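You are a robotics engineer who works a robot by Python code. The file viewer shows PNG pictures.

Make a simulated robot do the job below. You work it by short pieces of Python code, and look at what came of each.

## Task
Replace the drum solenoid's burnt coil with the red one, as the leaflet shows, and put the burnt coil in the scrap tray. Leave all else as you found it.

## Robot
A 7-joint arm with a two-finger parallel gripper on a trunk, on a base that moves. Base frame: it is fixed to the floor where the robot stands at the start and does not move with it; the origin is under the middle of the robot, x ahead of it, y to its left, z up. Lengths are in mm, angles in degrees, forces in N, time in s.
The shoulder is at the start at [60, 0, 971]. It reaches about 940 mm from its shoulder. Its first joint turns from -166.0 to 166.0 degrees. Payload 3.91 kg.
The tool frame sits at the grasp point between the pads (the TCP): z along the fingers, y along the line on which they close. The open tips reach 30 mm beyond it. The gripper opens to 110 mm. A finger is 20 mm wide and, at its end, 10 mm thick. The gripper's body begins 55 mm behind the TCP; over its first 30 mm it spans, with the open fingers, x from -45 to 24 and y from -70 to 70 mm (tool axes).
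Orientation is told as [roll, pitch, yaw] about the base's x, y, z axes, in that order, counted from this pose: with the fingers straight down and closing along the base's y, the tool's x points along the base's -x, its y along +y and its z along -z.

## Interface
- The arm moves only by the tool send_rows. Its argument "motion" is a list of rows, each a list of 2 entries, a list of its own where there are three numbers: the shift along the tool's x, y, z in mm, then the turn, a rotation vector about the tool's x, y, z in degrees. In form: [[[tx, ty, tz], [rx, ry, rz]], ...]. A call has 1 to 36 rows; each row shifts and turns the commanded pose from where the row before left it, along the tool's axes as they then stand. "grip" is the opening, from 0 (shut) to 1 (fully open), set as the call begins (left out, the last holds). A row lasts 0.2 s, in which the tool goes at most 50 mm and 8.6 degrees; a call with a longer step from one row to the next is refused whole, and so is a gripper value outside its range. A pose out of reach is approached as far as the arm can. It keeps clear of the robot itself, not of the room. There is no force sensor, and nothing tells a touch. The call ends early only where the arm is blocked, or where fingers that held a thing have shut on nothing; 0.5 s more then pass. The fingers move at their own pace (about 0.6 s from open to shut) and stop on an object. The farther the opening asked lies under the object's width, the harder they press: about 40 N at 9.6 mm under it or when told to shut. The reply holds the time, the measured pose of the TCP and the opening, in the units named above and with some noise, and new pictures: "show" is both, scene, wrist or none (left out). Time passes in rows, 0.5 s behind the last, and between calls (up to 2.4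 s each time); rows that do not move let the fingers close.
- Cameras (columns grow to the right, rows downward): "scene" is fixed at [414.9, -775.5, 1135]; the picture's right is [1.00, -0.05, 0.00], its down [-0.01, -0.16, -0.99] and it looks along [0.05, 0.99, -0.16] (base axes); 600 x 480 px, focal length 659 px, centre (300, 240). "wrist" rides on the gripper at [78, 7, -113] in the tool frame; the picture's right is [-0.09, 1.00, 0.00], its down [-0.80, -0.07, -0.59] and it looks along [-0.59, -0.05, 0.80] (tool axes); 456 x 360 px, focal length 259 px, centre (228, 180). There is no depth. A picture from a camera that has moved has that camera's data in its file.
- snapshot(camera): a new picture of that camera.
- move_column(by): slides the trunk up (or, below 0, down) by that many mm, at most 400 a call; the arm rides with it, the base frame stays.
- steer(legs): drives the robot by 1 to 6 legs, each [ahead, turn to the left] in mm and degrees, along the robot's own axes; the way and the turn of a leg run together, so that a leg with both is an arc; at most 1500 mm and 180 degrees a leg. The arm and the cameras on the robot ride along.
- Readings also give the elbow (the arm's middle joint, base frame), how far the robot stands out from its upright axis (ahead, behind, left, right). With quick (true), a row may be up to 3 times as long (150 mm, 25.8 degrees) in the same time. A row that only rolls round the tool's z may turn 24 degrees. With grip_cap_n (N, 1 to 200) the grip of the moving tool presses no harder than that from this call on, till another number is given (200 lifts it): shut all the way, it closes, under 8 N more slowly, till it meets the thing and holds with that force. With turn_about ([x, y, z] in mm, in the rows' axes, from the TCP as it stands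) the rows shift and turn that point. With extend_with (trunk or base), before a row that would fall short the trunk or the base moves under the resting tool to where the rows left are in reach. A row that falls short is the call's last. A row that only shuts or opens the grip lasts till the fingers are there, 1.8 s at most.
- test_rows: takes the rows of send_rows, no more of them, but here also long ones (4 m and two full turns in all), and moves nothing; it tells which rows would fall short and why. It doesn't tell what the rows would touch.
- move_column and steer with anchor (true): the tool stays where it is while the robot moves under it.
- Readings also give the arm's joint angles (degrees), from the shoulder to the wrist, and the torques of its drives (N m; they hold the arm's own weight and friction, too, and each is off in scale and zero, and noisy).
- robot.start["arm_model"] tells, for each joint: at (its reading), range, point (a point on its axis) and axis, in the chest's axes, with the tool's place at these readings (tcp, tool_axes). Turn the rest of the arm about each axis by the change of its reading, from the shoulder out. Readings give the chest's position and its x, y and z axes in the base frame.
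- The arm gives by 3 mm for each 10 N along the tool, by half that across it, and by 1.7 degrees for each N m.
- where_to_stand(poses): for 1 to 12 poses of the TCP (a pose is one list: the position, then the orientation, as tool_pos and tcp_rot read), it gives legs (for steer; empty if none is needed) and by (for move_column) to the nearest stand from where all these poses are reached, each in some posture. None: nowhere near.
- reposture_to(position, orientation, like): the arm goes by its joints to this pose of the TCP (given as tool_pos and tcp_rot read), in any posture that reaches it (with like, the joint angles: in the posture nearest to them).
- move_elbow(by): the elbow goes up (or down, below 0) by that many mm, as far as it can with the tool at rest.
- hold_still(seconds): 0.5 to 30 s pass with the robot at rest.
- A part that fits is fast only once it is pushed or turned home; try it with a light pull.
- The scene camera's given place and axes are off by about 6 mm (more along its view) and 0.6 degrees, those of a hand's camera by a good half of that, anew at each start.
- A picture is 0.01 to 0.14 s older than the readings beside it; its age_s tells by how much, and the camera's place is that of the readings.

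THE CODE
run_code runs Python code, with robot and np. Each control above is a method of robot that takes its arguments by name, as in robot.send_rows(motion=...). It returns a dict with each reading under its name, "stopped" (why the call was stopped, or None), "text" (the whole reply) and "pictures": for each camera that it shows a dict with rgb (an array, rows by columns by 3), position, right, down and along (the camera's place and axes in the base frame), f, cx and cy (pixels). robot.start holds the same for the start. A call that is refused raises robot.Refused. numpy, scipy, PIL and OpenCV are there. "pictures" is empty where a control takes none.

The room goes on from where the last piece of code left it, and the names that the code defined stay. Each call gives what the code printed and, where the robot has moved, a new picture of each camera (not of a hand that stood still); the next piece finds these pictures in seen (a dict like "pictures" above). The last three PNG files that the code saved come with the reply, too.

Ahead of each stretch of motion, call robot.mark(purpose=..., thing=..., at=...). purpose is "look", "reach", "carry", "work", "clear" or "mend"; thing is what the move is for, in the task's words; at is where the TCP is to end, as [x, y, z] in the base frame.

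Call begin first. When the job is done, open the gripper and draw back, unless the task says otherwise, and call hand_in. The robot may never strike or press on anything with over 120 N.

Request:
begin()

```text
The code runs in /workdir/runs/start0.
clock: 0.0
tool_pos: [422.0, 35.9, 979.3]
tcp_rot: [0.0, 0.0, 0.0]
grip_width: 109.9
joint angles: [-5.6, 2.4, 0.0, 121.9, 0.0, 55.7, 5.6]
joint torques: [0.32, -9.13, -0.55, -6.38, -0.06, 0.0, 0.02]
elbow: [112.3, 3.7, 1350.7]
trunk travel left (down, up): [-416.0, 194.0]
robot x, y, heading: [0.4, 1.2, -0.1]
stands out: [470.0, 250.0, 261.0, 258.0]
chest position: [0.5, 1.1, 971.2]
chest axes: [[1.0, 0.0, 0.0], [0.0, 1.0, -0.0001], [0.0, 0.0001, 1.0]]
at 0 s; pictures: scene, wrist
```

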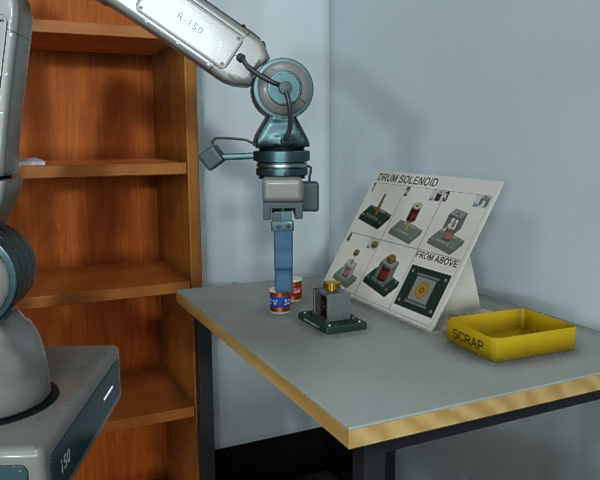

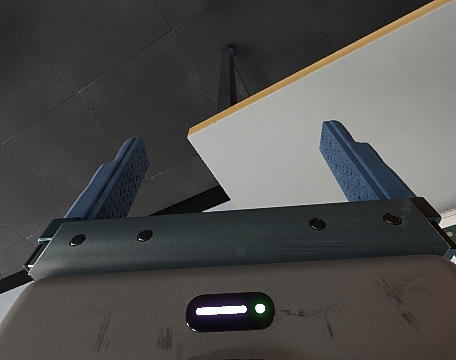

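```python
from PIL import Image
import cv2, json
print(robot.start.keys())
print(robot.start['arm_model'])
s=robot.start['pictures']['scene']
for k,v in robot.start['pictures'].items():
    print(k,{a:b for a,b in v.items() if a!='rgb'})
def crop(p,box,sc,name):
    im=Image.fromarray(np.asarray(p['rgb'] if isinstance(p,dict) else p).astype(np.uint8)).crop(box)
    im=im.resize((int(im.width*sc),int(im.height*sc)),Image.BICUBIC); im.save(name)
crop(s,(320,160,520,340),5,'a.png')
crop(s,(250,250,390,350),7,'b.png')
r=robot.snapshot(camera='scene'); print(r.keys()); print(r['text'])
```

```text
dict_keys(['stopped', 'text', 'clock', 'tool_pos', 'tcp_rot', 'grip_width', 'joint angles', 'joint torques', 'elbow', 'trunk travel left (down, up)', 'robot x, y, heading', 'stands out', 'chest position', 'chest axes', 'pictures', 'arm_model'])
{'at': [-5.59, 2.36, -0.01, 121.92, -0.01, 55.72, 5.59], 'range': [[-164.0, 164.0], [-84.0, 118.0], [-147.0, 147.0], [2.0, 147.0], [-164.0, 164.0], [-115.0, 115.0], [-172.0, 172.0]], 'point': [[60.0, -0.1, -159.9], [60.0, -0.1, 0.1], [64.6, 0.4, 114.0], [113.1, 5.1, 378.2], [226.4, 16.2, 346.4], [422.1, 35.3, 212.3], [422.1, 35.3, 142.3]], 'axis': [[0.0, 0.0001, -1.0], [-0.0975, 0.9952, 0.0001], [0.0409, 0.0039, 0.9992], [-0.0973, 0.9953, 0.0001], [0.8224, 0.0804, -0.5632], [-0.0974, 0.9952, 0.0], [0.0, 0.0, -1.0]], 'slides': [False, False, False, False, False, False, False], 'tcp': [422.1, 35.3, 7.3], 'tool_axes': [[-1.0, 0.0, 0.0], [0.0, 1.0, 0.0], [0.0, 0.0, -1.0]]}
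scene {'position': array([ 414.9, -775.5, 1135. ]), 'right': array([ 0.999 , -0.0458,  0.    ]), 'down': array([-0.0073, -0.1592, -0.9872]), 'along': array([ 0.0452,  0.9862, -0.1594]), 'f': 659.4, 'cx': 300.0, 'cy': 240.0, 'age_s': 0.037}
wrist {'position': array([ 346.1,   42.8, 1090.9]), 'right': array([0.088 , 0.9961, 0.    ]), 'down': array([ 0.8009, -0.0707,  0.5946]), 'along': array([ 0.5923, -0.0523, -0.804 ]), 'f': 258.6, 'cx': 228.0, 'cy': 180.0, 'age_s': 0.047}
dict_keys(['stopped', 'text', 'taken', 'pictures'])
taken
at 0 s; pictures: a.png, b.png
```

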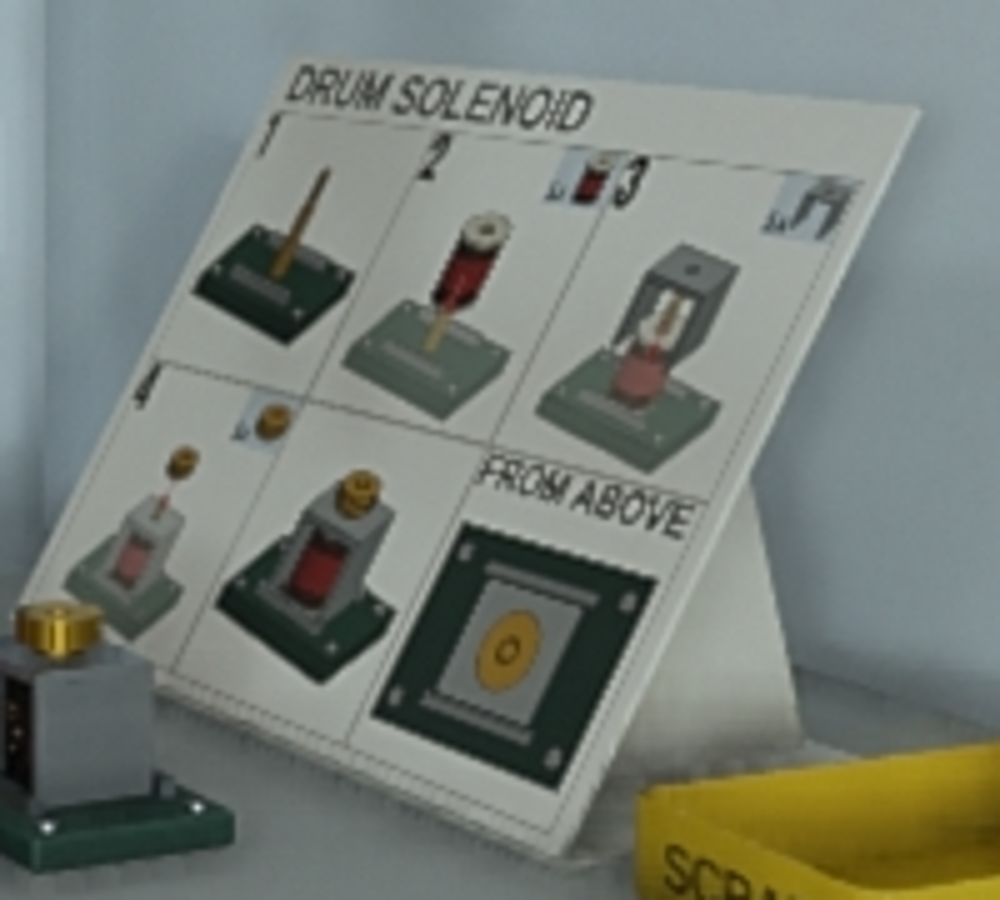

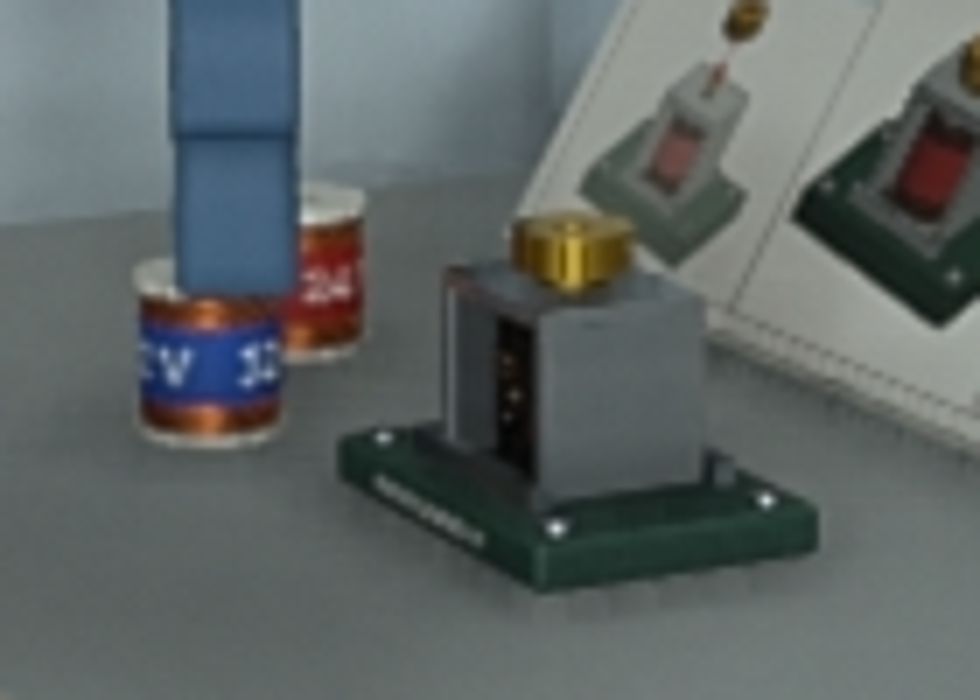

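```python
def avg(cam,n=8):
    ims=[];
    for i in range(n):
        p=robot.snapshot(camera=cam)['pictures'][cam]; ims.append(p['rgb'].astype(float))
    p=dict(p); p['rgb']=np.mean(ims,0); return p
def ray(p,u,v):
    d=np.array(p['along'])+(u-p['cx'])/p['f']*np.array(p['right'])+(v-p['cy'])/p['f']*np.array(p['down'])
    return np.array(p['position'],float),d/np.linalg.norm(d)
def onz(p,u,v,z):
    o,d=ray(p,u,v); return o+d*(z-o[2])/d[2]
def proj(p,X):
    r=np.array(X,float)-np.array(p['position']); a=r@np.array(p['along'])
    return np.stack([p['cx']+p['f']*(r@np.array(p['right']))/a, p['cy']+p['f']*(r@np.array(p['down']))/a],-1)
def tri(obs):
    A=np.zeros((3,3));b=np.zeros(3)
    for p,u,v in obs:
        o,d=ray(p,u,v);M=np.eye(3)-np.outer(d,d);A+=M;b+=M@o
    X=np.linalg.solve(A,b); return X,[ (proj(p,X)-[u,v]).round(1) for p,u,v in obs]
S0=avg('scene',12); W0=avg('wrist',6)
def gcrop(p,box,sc,name,step=10,gain=1.0,pts=None):
    from PIL import ImageDraw
    a=np.clip(np.asarray(p['rgb']).astype(float)*gain,0,255).astype(np.uint8)
    im=Image.fromarray(a).crop(box); im=im.resize((int(im.width*sc),int(im.height*sc)),Image.BICUBIC)
    d=ImageDraw.Draw(im)
    for x in range((box[0]//step+1)*step,box[2],step):
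        X=(x-box[0])*sc; d.line([(X,0),(X,8)],fill=(255,255,0)); d.text((X+2,8),str(x),fill=(255,255,0))
        for y in range((box[1]//step+1)*step,box[3],step):
            Y=(y-box[1])*sc; d.point([(X,Y),(X+1,Y),(X-1,Y),(X,Y+1),(X,Y-1)],fill=(255,255,0))
    for y in range((box[1]//step+1)*step,box[3],step):
        Y=(y-box[1])*sc; d.line([(0,Y),(8,Y)],fill=(255,255,0)); d.text((10,Y-5),str(y),fill=(255,255,0))
    if pts is not None:
        for L in pts:
            L=np.atleast_2d(L); q=[((u-box[0])*sc,(v-box[1])*sc) for u,v in L]
            if len(q)==1: d.ellipse([q[0][0]-3,q[0][1]-3,q[0][0]+3,q[0][1]+3],outline=(255,0,255))
            else: d.line(q,fill=(255,0,255))
    im.save(name)
gcrop(S0,(255,260,385,345),8,'a.png',gain=1.4)
gcrop(S0,(320,400,400,460),8,'b.png')
gcrop(W0,(160,100,240,160),8,'c.png')
print(tri([(S0,350,430),(W0,188,136)]))
```

```text
(array([505.45094873, -24.65869856, 776.83311628]), [array([-3.9,  2. ]), array([0.8, 3.9])])
at 0 s; pictures: a.png, b.png, c.png
```

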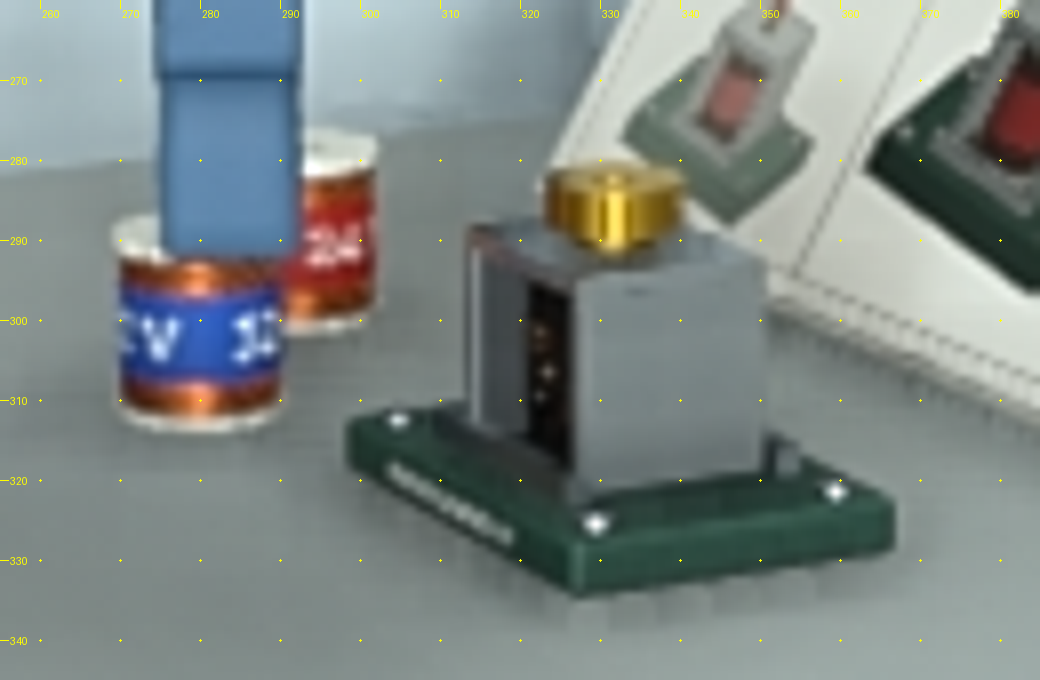

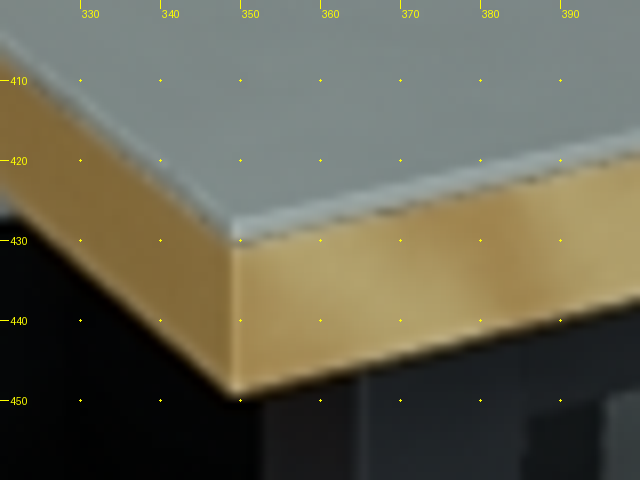

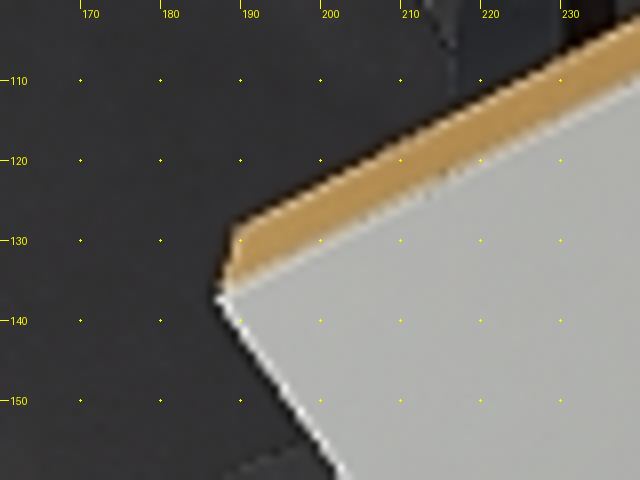

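```python
print(tri([(S0,349.3,427.3),(W0,187,137.5)]))
for zt in (770,780,790):
    print('zt',zt)
    for n,(u,v) in dict(c0=(349.3,427.3),cl=(177,291),cr=(600,373),b1=(327,334.7),b2=(366.7,328.5),b3=(298.3,318.3),blue=(280,311.5),red=(292,299.5),t1=(495,362),t2=(576,349),t3=(447,341),l1=(432,332),l2=(352,300)).items():
        print(n,onz(S0,u,v,zt).round(0))
    print(onz(W0,187,137.5,zt),onz(W0,452,2,zt),onz(W0,232,200,zt))
print(proj(S0,[422,35.9-60,949.3]),proj(S0,[422,35.9+60,949.3]))
gcrop(S0,(0,0,600,480),2,'a.png',step=50)
```

```text
(array([504.92719876, -25.50014182, 780.95322274]), [array([-3.5,  1.8]), array([0.7, 3.5])])
zt 770
c0 [513.   3. 770.]
cl [195. 746. 770.]
cr [922. 175. 770.]
b1 [518. 390. 770.]
b2 [597. 425. 770.]
b3 [470. 501. 770.]
blue [434. 554. 770.]
red [463. 653. 770.]
t1 [777. 231. 770.]
t2 [938. 289. 770.]
t3 [728. 343. 770.]
l1 [715. 397. 770.]
l2 [596. 642. 770.]
[505.07761766 -27.87981553 770.        ] [377.1112347 270.0472695 770.       ] [623.64478316  24.86704672 770.        ]
zt 780
c0 [510. -19. 780.]
cl [202. 704. 780.]
cr [908. 149. 780.]
b1 [515. 358. 780.]
b2 [592. 392. 780.]
b3 [468. 466. 780.]
blue [434. 517. 780.]
red [461. 614. 780.]
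t1 [767. 203. 780.]
t2 [923. 260. 780.]
t3 [720. 312. 780.]
l1 [707. 365. 780.]
l2 [591. 603. 780.]
[500.12350057 -25.67726597 780.        ] [376.14485156 262.96570922 780.        ] [614.99583385  25.42587979 780.        ]
zt 790
c0 [507. -40. 790.]
cl [208. 662. 790.]
cr [894. 123. 790.]
b1 [512. 326. 790.]
b2 [587. 359. 790.]
b3 [467. 431. 790.]
blue [433. 481. 790.]
red [460. 575. 790.]
t1 [757. 176. 790.]
t2 [909. 231. 790.]
t3 [711. 281. 790.]
l1 [698. 333. 790.]
l2 [586. 565. 790.]
[495.16938347 -23.4747164  790.        ] [375.17846843 255.88414894 790.        ] [606.34688455  25.98471286 790.        ]
[276.6319975  294.43879645] [275.66651544 273.02896365]
at 0 s; pictures: a.png
```

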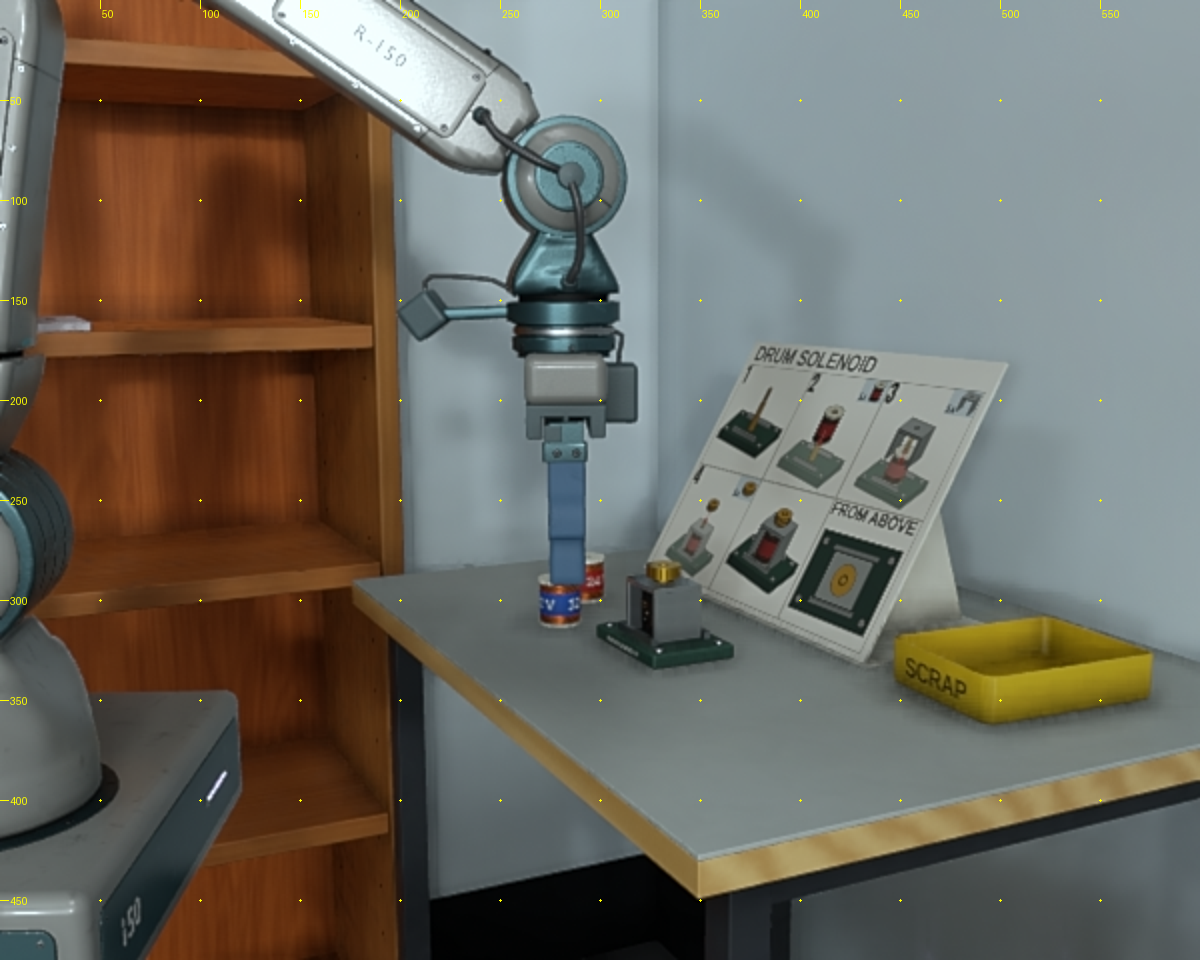

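```python
S0=avg('scene',24)
src=np.float32([[377.5,172],[504,181],[432,332],[317,290]])-0.5
dst=np.float32([[20,20],[1220,20],[1220,920],[20,920]])
H=cv2.getPerspectiveTransform(src,dst)
w=cv2.warpPerspective(S0['rgb'].astype(np.float32),H,(1240,940),flags=cv2.INTER_LANCZOS4)
Image.fromarray(np.clip(w*1.6,0,255).astype(np.uint8)).save('a.png')
gcrop(S0,(325,225,415,305),11,'b.png',gain=1.6)
gcrop(S0,(350,175,470,260),9,'c.png',gain=1.6)
S1=dict(S0); S1['cx']=307; S1['cy']=238
print(tri([(S1,349.3,427.3),(W0,187,137.5)]))
zt=779
for n,(u,v) in dict(c0=(349.3,427.3),cl=(177,291),cr=(600,373),b1=(327,334.7),b2=(366.7,328.5),b3=(298.3,318.3),blue=(280,311.5),red=(292,299.5),t1=(495,362),t2=(576,349),t3=(447,341),l1=(432,332),l2=(352,300)).items():
    print(n,onz(S1,u,v,zt).round(0))
print(robot.where_to_stand(poses=[[518,430,820,0,0,23],[518,430,960,0,0,23],[447,614,810,0,0,23],[790,280,830,0,0,23],[790,280,930,0,0,23]]))
```

```text
(array([500.27758949, -25.54212266, 780.6060204 ]), [array([-0.3,  0.2]), array([0.1, 0.3])])
c0 [501. -22. 779.]
cl [188. 689. 779.]
cr [895. 144. 779.]
b1 [502. 350. 779.]
b2 [577. 384. 779.]
b3 [455. 456. 779.]
blue [419. 507. 779.]
red [446. 601. 779.]
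t1 [754. 198. 779.]
t2 [909. 253. 779.]
t3 [706. 305. 779.]
l1 [692. 357. 779.]
l2 [574. 591. 779.]
{'stopped': None, 'text': 'legs: [[0.0, 18.4], [237.2, 0.0], [0.0, -18.4]]\nby: 100.0', 'legs': [[0.0, 18.4], [237.2, 0.0], [0.0, -18.4]], 'by': 100.0, 'pictures': {}}
at 0 s; pictures: scene, wrist, a.png, b.png, c.png
```

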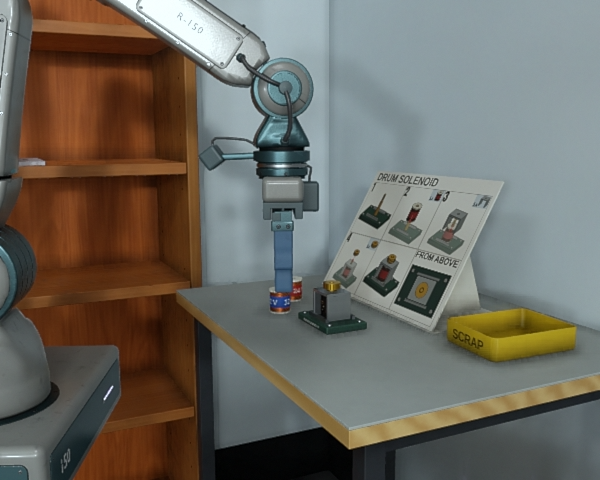

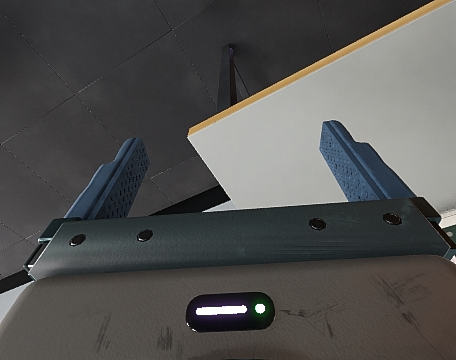

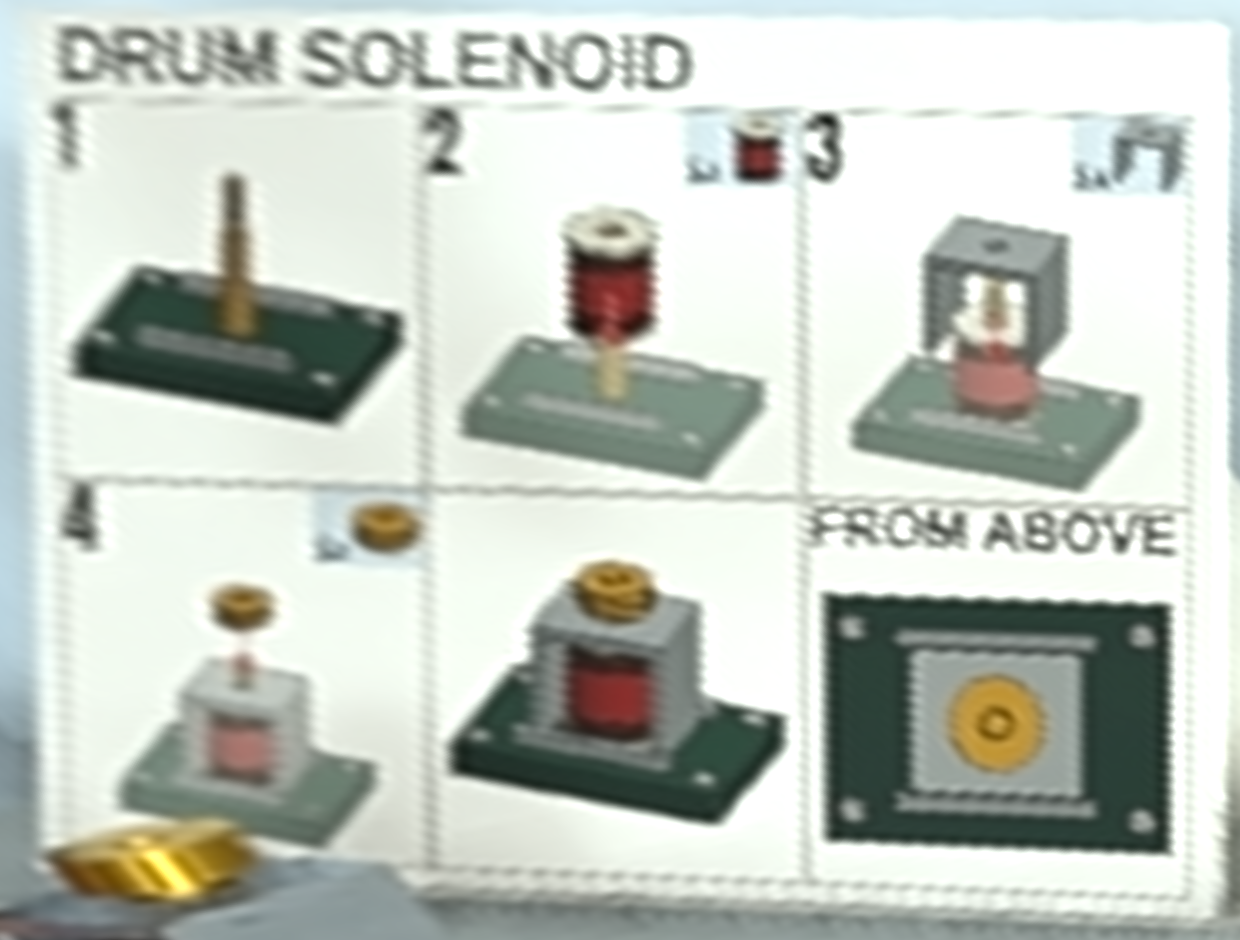

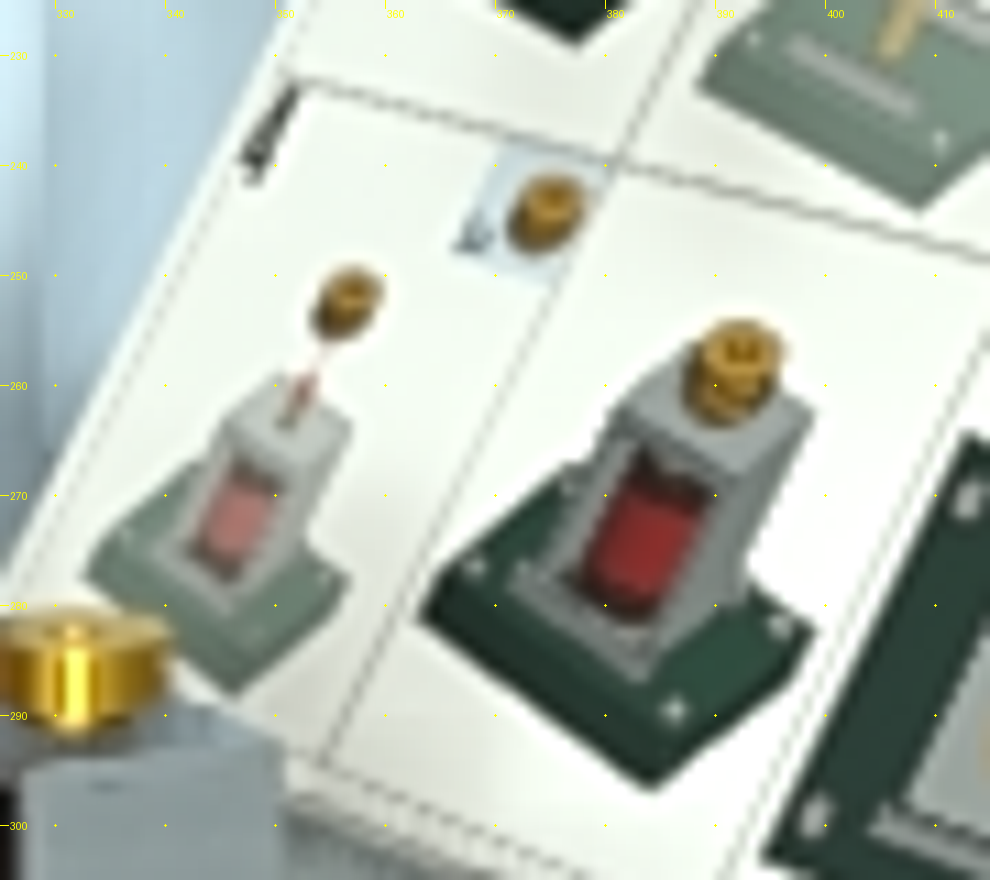

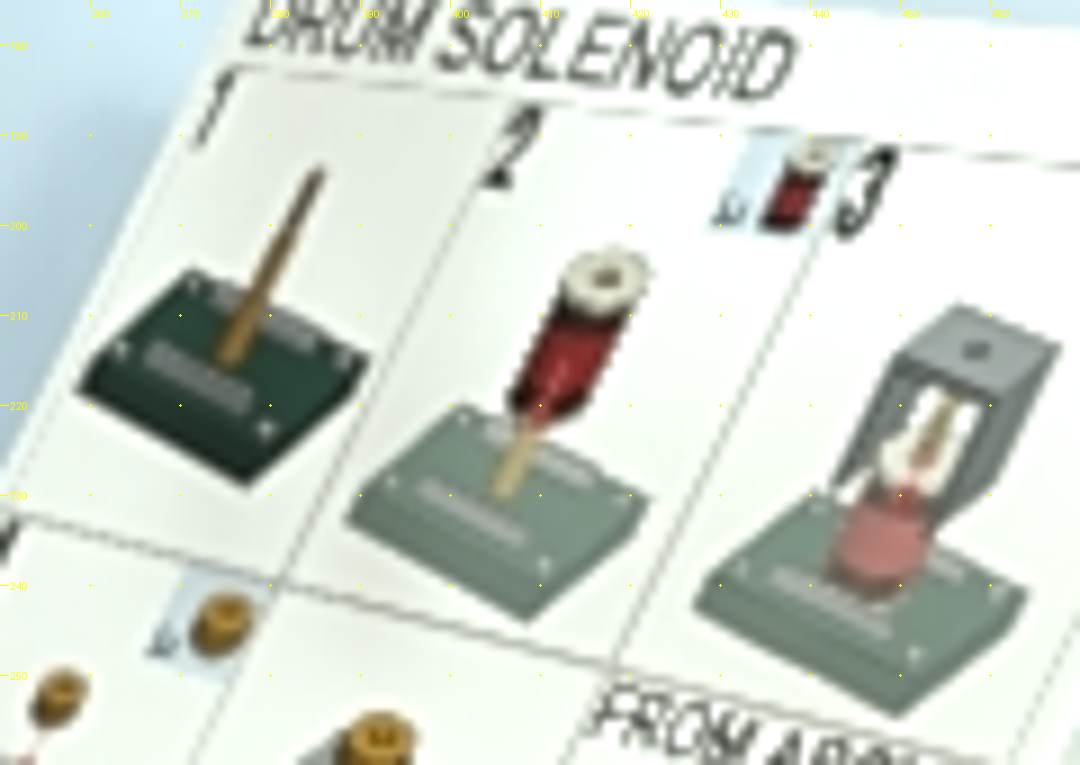

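```python
from scipy.spatial.transform import Rotation as Rot
R0=np.diag([-1.,1,-1])
def Rof(rpy): return Rot.from_euler('xyz',rpy,degrees=True).as_matrix()@R0
robot.mark(purpose='reach',thing="drum solenoid's brass cap",at=[502,233,979])
r=robot.steer(legs=[[135,24]])
print(r['text'])
W1=avg('wrist',6); Sa=avg('scene',10)
gcrop(W1,(0,0,456,260),2.5,'a.png',step=20)
gcrop(Sa,(255,240,385,345),8,'b.png',gain=1.4)
```

```text
clock: 1.9
tool_pos: [501.6, 233.2, 978.0]
tcp_rot: [0.0, 0.0, 24.3]
grip_width: 109.9
joint angles: [-5.6, 2.4, 0.0, 122.0, 0.0, 55.7, 5.6]
joint torques: [0.26, -9.28, -0.15, -6.19, -0.01, 0.06, 0.02]
elbow: [229.5, 78.1, 1351.6]
trunk travel left (down, up): [-416.0, 194.0]
robot x, y, heading: [130.9, 27.3, 24.2]
stands out: [470.0, 250.0, 261.0, 258.0]
chest position: [130.1, 28.0, 971.3]
chest axes: [[0.9121, 0.4099, -0.0002], [-0.4099, 0.9121, -0.0002], [0.0001, 0.0002, 1.0]]
at 2 s; pictures: scene, wrist, a.png, b.png
```

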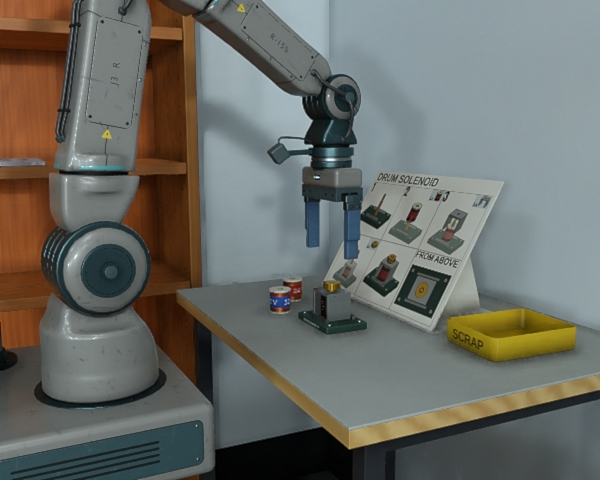

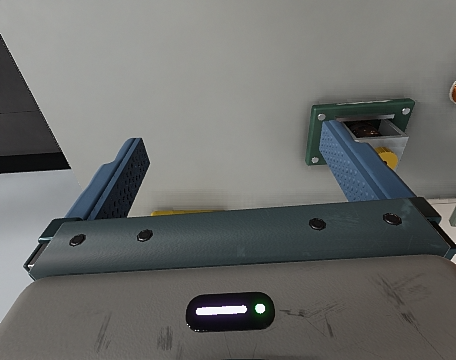

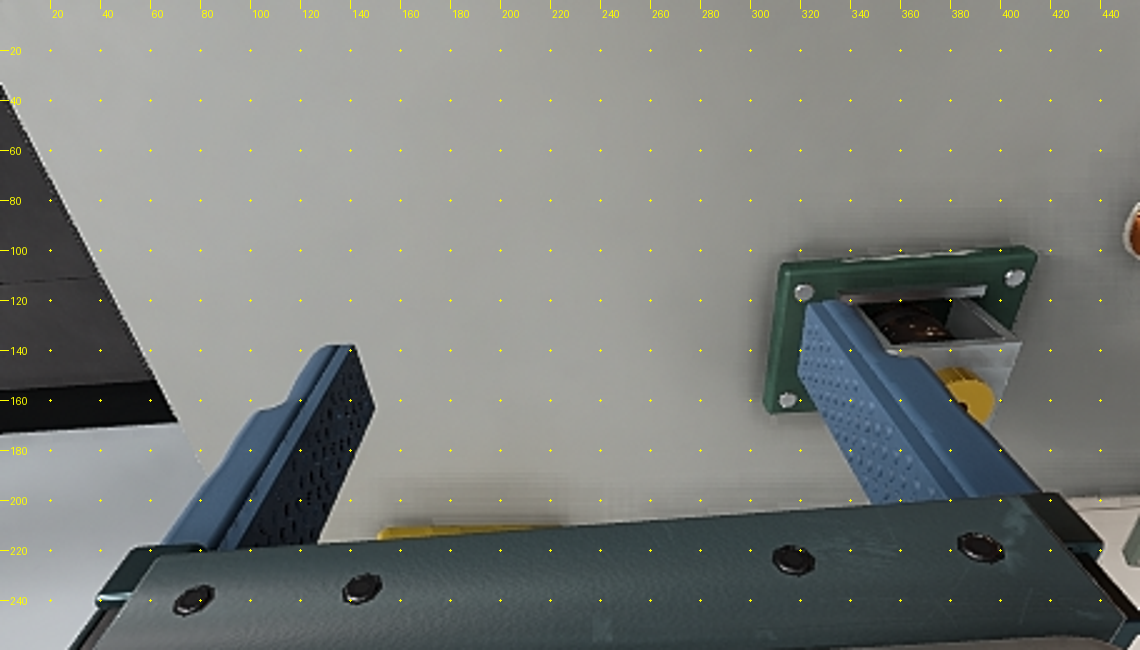

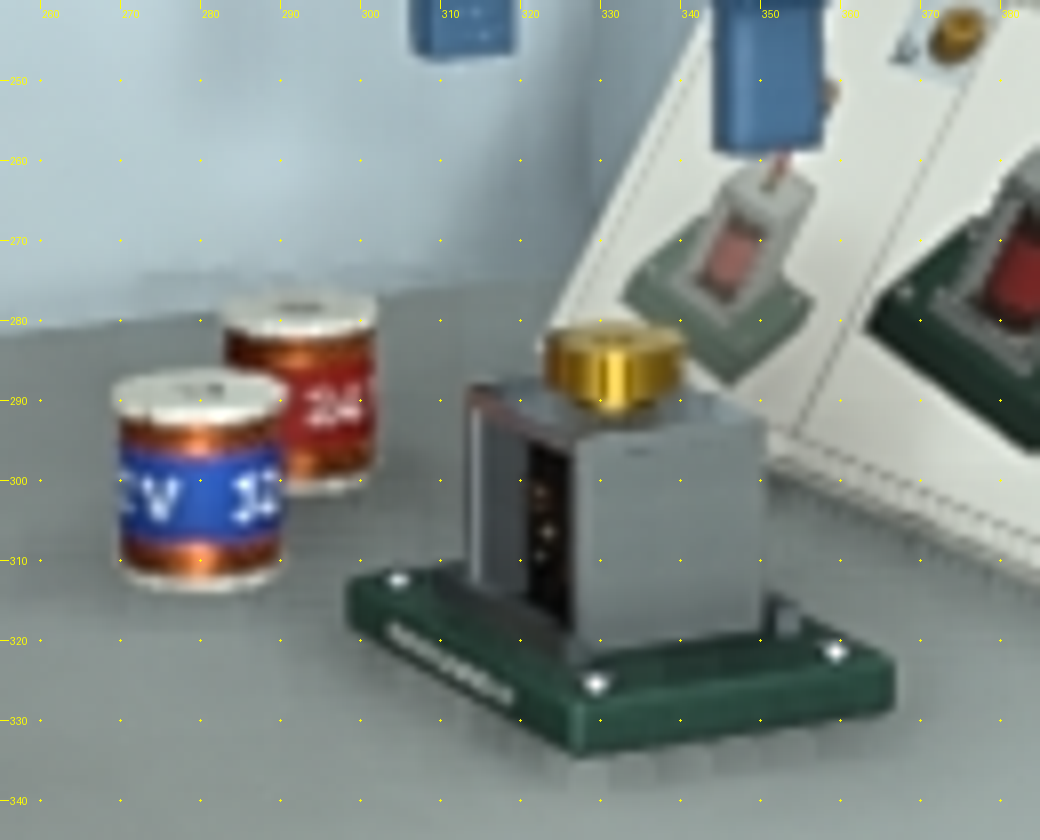

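```python
gcrop(W1,(295,85,425,185),8,'a.png',gain=1.3)
gcrop(W1,(100,120,170,190),10,'b.png',gain=1.3)
S1=dict(Sa); S1['cx']=307; S1['cy']=238
for a,b in [((329.5,325.3),(321.5,116.8)),((304.8,312.3),(405.8,110.8)),((359.5,321.4),(314.8,160))]:
    print(tri([(S1,*a),(W1,*b)]))
print(tri([(S1,331.7,282.3),(W1,384,163)]))
print({k:v for k,v in W1.items() if k!='rgb'})
for i in range(4):
    p=robot.snapshot(camera='wrist')['pictures']['wrist']; print(p['position'],p['right'],p['along'])
print(r['tool_pos'],r['tcp_rot'])
Rt=Rof(r['tcp_rot'])
print(Rt.T@(W1['position']-np.array(r['tool_pos'])),Rt.T@W1['right'],Rt.T@W1['down'],Rt.T@W1['along'])
print(R0.T@(W0['position']-np.array(robot.start['tool_pos'])),R0.T@W0['right'],R0.T@W0['down'],R0.T@W0['along'])
```

```text
(array([506.5604515 , 352.97397928, 795.2332491 ]), [array([-0.,  0.]), array([-0.,  0.])])
(array([467.00826299, 443.86620634, 794.28936456]), [array([ 0.2, -0. ]), array([ 0.2, -0.4])])
(array([563.15175   , 377.22890499, 794.50818057]), [array([-0.,  0.]), array([-0.,  0.])])
(array([513.77230859, 411.13047759, 859.48748791]), [array([-0.7,  0.3]), array([-0.5,  1.1])])
{'position': array([ 426.5,  206.9, 1090.1]), 'right': array([-0.3271,  0.945 , -0.0012]), 'down': array([0.7599, 0.2638, 0.5941]), 'along': array([ 0.5617,  0.1934, -0.8044]), 'f': 258.6, 'cx': 228.0, 'cy': 180.0, 'age_s': 0.036}
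[ 426.5  206.9 1090.1] [-0.3271  0.945  -0.0012] [ 0.5617  0.1934 -0.8044]
[ 426.5  206.9 1090.1] [-0.3271  0.945  -0.0012] [ 0.5617  0.1934 -0.8044]
[ 426.5  206.9 1090.1] [-0.3271  0.945  -0.0012] [ 0.5617  0.1934 -0.8044]
[ 426.5  206.9 1090.1] [-0.3271  0.945  -0.0012] [ 0.5617  0.1934 -0.8044]
[501.6, 233.2, 978.0] [0.0, 0.0, 24.3]
[  79.26921371    6.93482216 -112.1       ] [-0.09076106  0.99588244  0.0012    ] [-0.80113284 -0.07228158 -0.5941    ] [-0.5915221  -0.05488222  0.8044    ]
[  75.9    6.9 -111.6] [-0.088   0.9961  0.    ] [-0.8009 -0.0707 -0.5946] [-0.5923 -0.0523  0.804 ]
at 2 s; pictures: a.png, b.png
```

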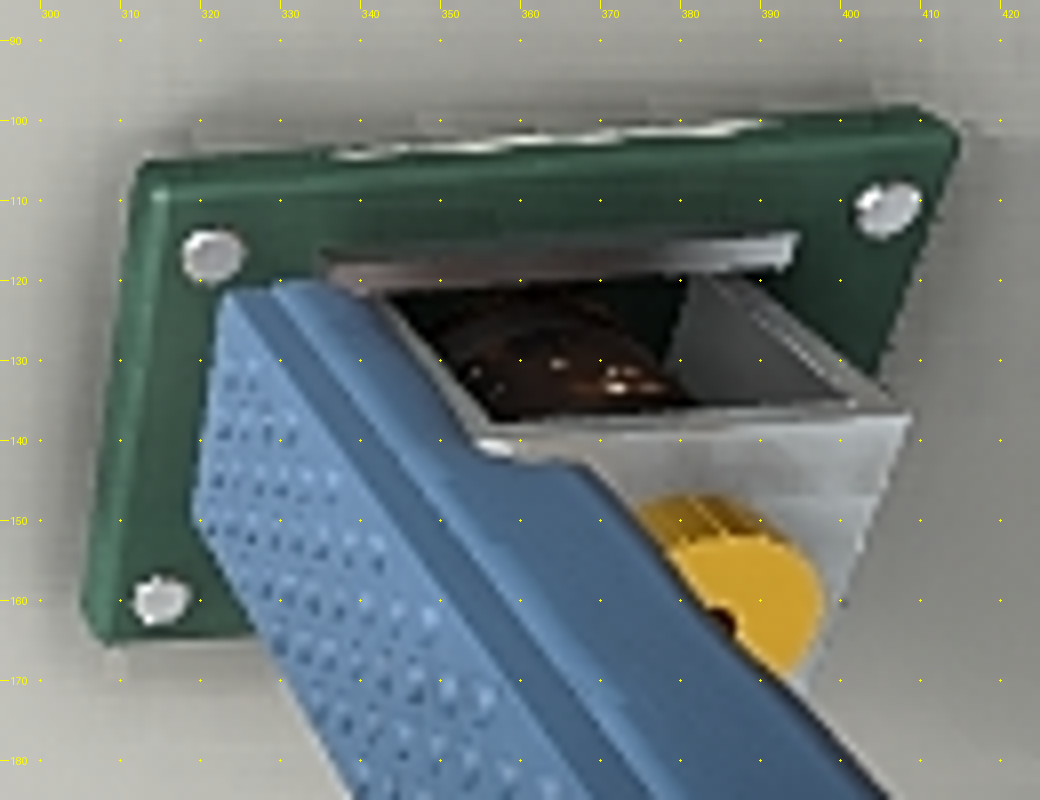

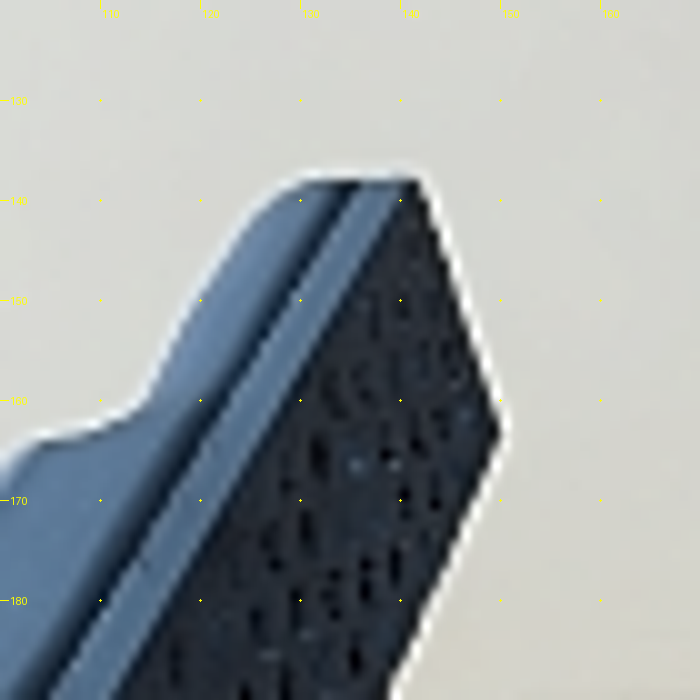

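```python
def orth(M):
    U,_,Vt=np.linalg.svd(M); return U@Vt
def camR(p): return orth(np.stack([p['right'],p['down'],p['along']],1))
RC=R0.T@camR(W0); PC=np.array([77.8,6.9,-112.7])
def toolpose(p):
    Rt=camR(p)@RC.T; return np.array(p['position'])-Rt@PC, Rt
def rpy(Rt): return Rot.from_matrix(Rt@R0.T).as_euler('xyz',degrees=True)
def here():
    p=robot.snapshot(camera='wrist')['pictures']['wrist']; P,Rt=toolpose(p); return P,rpy(Rt)
print(here())
TC=dict(position=PC,right=RC[:,0],down=RC[:,1],along=RC[:,2],f=258.6,cx=228,cy=180)
print(proj(TC,[[10,-55,30],[-10,-55,30],[10,55,30],[-10,55,30]]))
# commanded pose is tracked here
CP,CR=toolpose(W1)
def plan(wps,v=150,blend=25,acc=500,P0=None,Rs=None):
    """wps: list of (pos, yaw or rpy). Smooth path with rounded corners -> rows"""
    P0=CP if P0 is None else P0; Rs=CR if Rs is None else Rs
    Ps=[np.array(P0,float)]+[np.array(w[0],float) for w in wps]
    Es=[rpy(Rs)]+[np.array([0,0,w[1]],float) if np.isscalar(w[1]) else np.array(w[1],float) for w in wps]
    Vs=[(w[2] if len(w)>2 else v) for w in wps]
    Q=[np.r_[p,e] for p,e in zip(Ps,Es)]
    dist=lambda a,b: max(np.linalg.norm((a-b)[:3]),np.linalg.norm((a-b)[3:])*5,1e-6)
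    pts=[Q[0]];vs=[Vs[0]]
    def line(a,b,vv):
        n=max(2,int(dist(a,b)/0.25))
        for s in np.linspace(0,1,n+1)[1:]: pts.append(a+(b-a)*s); vs.append(vv)
    cur=Q[0]
    for i in range(1,len(Q)-1):
        d1,d2=dist(Q[i-1],Q[i]),dist(Q[i],Q[i+1]); b1=min(blend,d1/2); b2=min(blend,d2/2)
        A=Q[i]+(Q[i-1]-Q[i])*b1/d1; B=Q[i]+(Q[i+1]-Q[i])*b2/d2
        line(cur,A,Vs[i-1])
        for s in np.linspace(0,1,101)[1:]: pts.append((1-s)**2*A+2*s*(1-s)*Q[i]+s*s*B); vs.append(Vs[i-1]*(1-s)+Vs[i]*s)
        cur=B
    line(cur,Q[-1],Vs[-1])
    pts=np.array(pts);vs=np.array(vs,float); ds=np.array([dist(pts[i],pts[i+1]) for i in range(len(pts)-1)])
    vs[0]=vs[-1]=0
    for i in range(1,len(vs)): vs[i]=min(vs[i],np.sqrt(vs[i-1]**2+2*acc*ds[i-1]))
    for i in range(len(vs)-2,-1,-1): vs[i]=min(vs[i],np.sqrt(vs[i+1]**2+2*acc*ds[i]))
    t=np.r_[0,np.cumsum(2*ds/(vs[1:]+vs[:-1]+1e-9))]
    n=max(1,int(np.ceil(t[-1]/0.2)))
    rows=[];p=Ps[0];Rr=Rs
    for tt in np.linspace(0,t[-1],n+1)[1:]:
        q=np.array([np.interp(tt,t,pts[:,k]) for k in range(6)]); Rn=Rof(q[3:])
        rows.append([(Rr.T@(q[:3]-p)).tolist(),Rot.from_matrix(Rr.T@Rn).as_rotvec(degrees=True).tolist()]); p=q[:3];Rr=Rn
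    return rows,p,Rr
LOG=[]
def go(wps,v=150,blend=25,acc=500,**kw):
    global CP,CR,r
    rows,p,Rr=plan(wps,v,blend,acc)
    r=robot.send_rows(motion=rows,**kw); CP,CR=p,Rr
    return report(len(rows))
def report(n=0):
    P,E=here(); LOG.append((r,P,E,CP.copy()))
    print('rows',n,'stopped',r['stopped'],'| cmd',CP.round(1),rpy(CR).round(2),'| at',P.round(1),E.round(2),'| read',r['tool_pos'],'grip',r['grip_width'],'\n  tq',r['joint torques'],'q',r['joint angles'],'chest',r['chest position'])
    if r['stopped']: print(r['text'])
    return r
def grip(w,**kw):
    global r
    r=robot.send_rows(motion=[[[0,0,0],[0,0,0]]],grip=w/110,**kw); return report(1)
YAW=23.4
nv=np.array([np.cos(np.radians(YAW)),np.sin(np.radians(YAW)),0]); tv=np.array([-nv[1],nv[0],0]); zv=np.array([0,0,1.])
robot.mark(purpose='reach',thing="drum solenoid's brass cap",at=[515,410.5,925])
go([([515,410.5,925],YAW)],v=200,grip=60/110)
W2=avg('wrist',6); S2=avg('scene',8)
gcrop(W2,(140,40,320,190),6,'a.png',gain=1.2)
gcrop(S2,(285,240,385,345),8,'b.png',gain=1.4)
```

```text
(array([500.29338854, 232.26914674, 977.34946917]), array([-0.06522842,  0.04307569, 24.13983603]))
[[136.91855884 137.1996428 ]
 [145.94308132 164.5522075 ]
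 [319.43940799 122.37956719]
 [315.61404278 151.75964011]]
rows 7 stopped None | cmd [515.  410.5 925. ] [ 0.   0.  23.4] | at [515.4 408.4 927. ] [-0.17  0.17 23.65] | read [516.3, 410.1, 926.5] grip 59.8 
  tq [0.66, -15.37, 0.1, -6.07, 0.05, 0.0, -0.08] q [-18.3, 23.0, 5.9, 103.2, -2.9, 54.1, 26.0] chest [130.1, 27.9, 971.3]
at 4 s; pictures: scene, wrist, a.png, b.png
```

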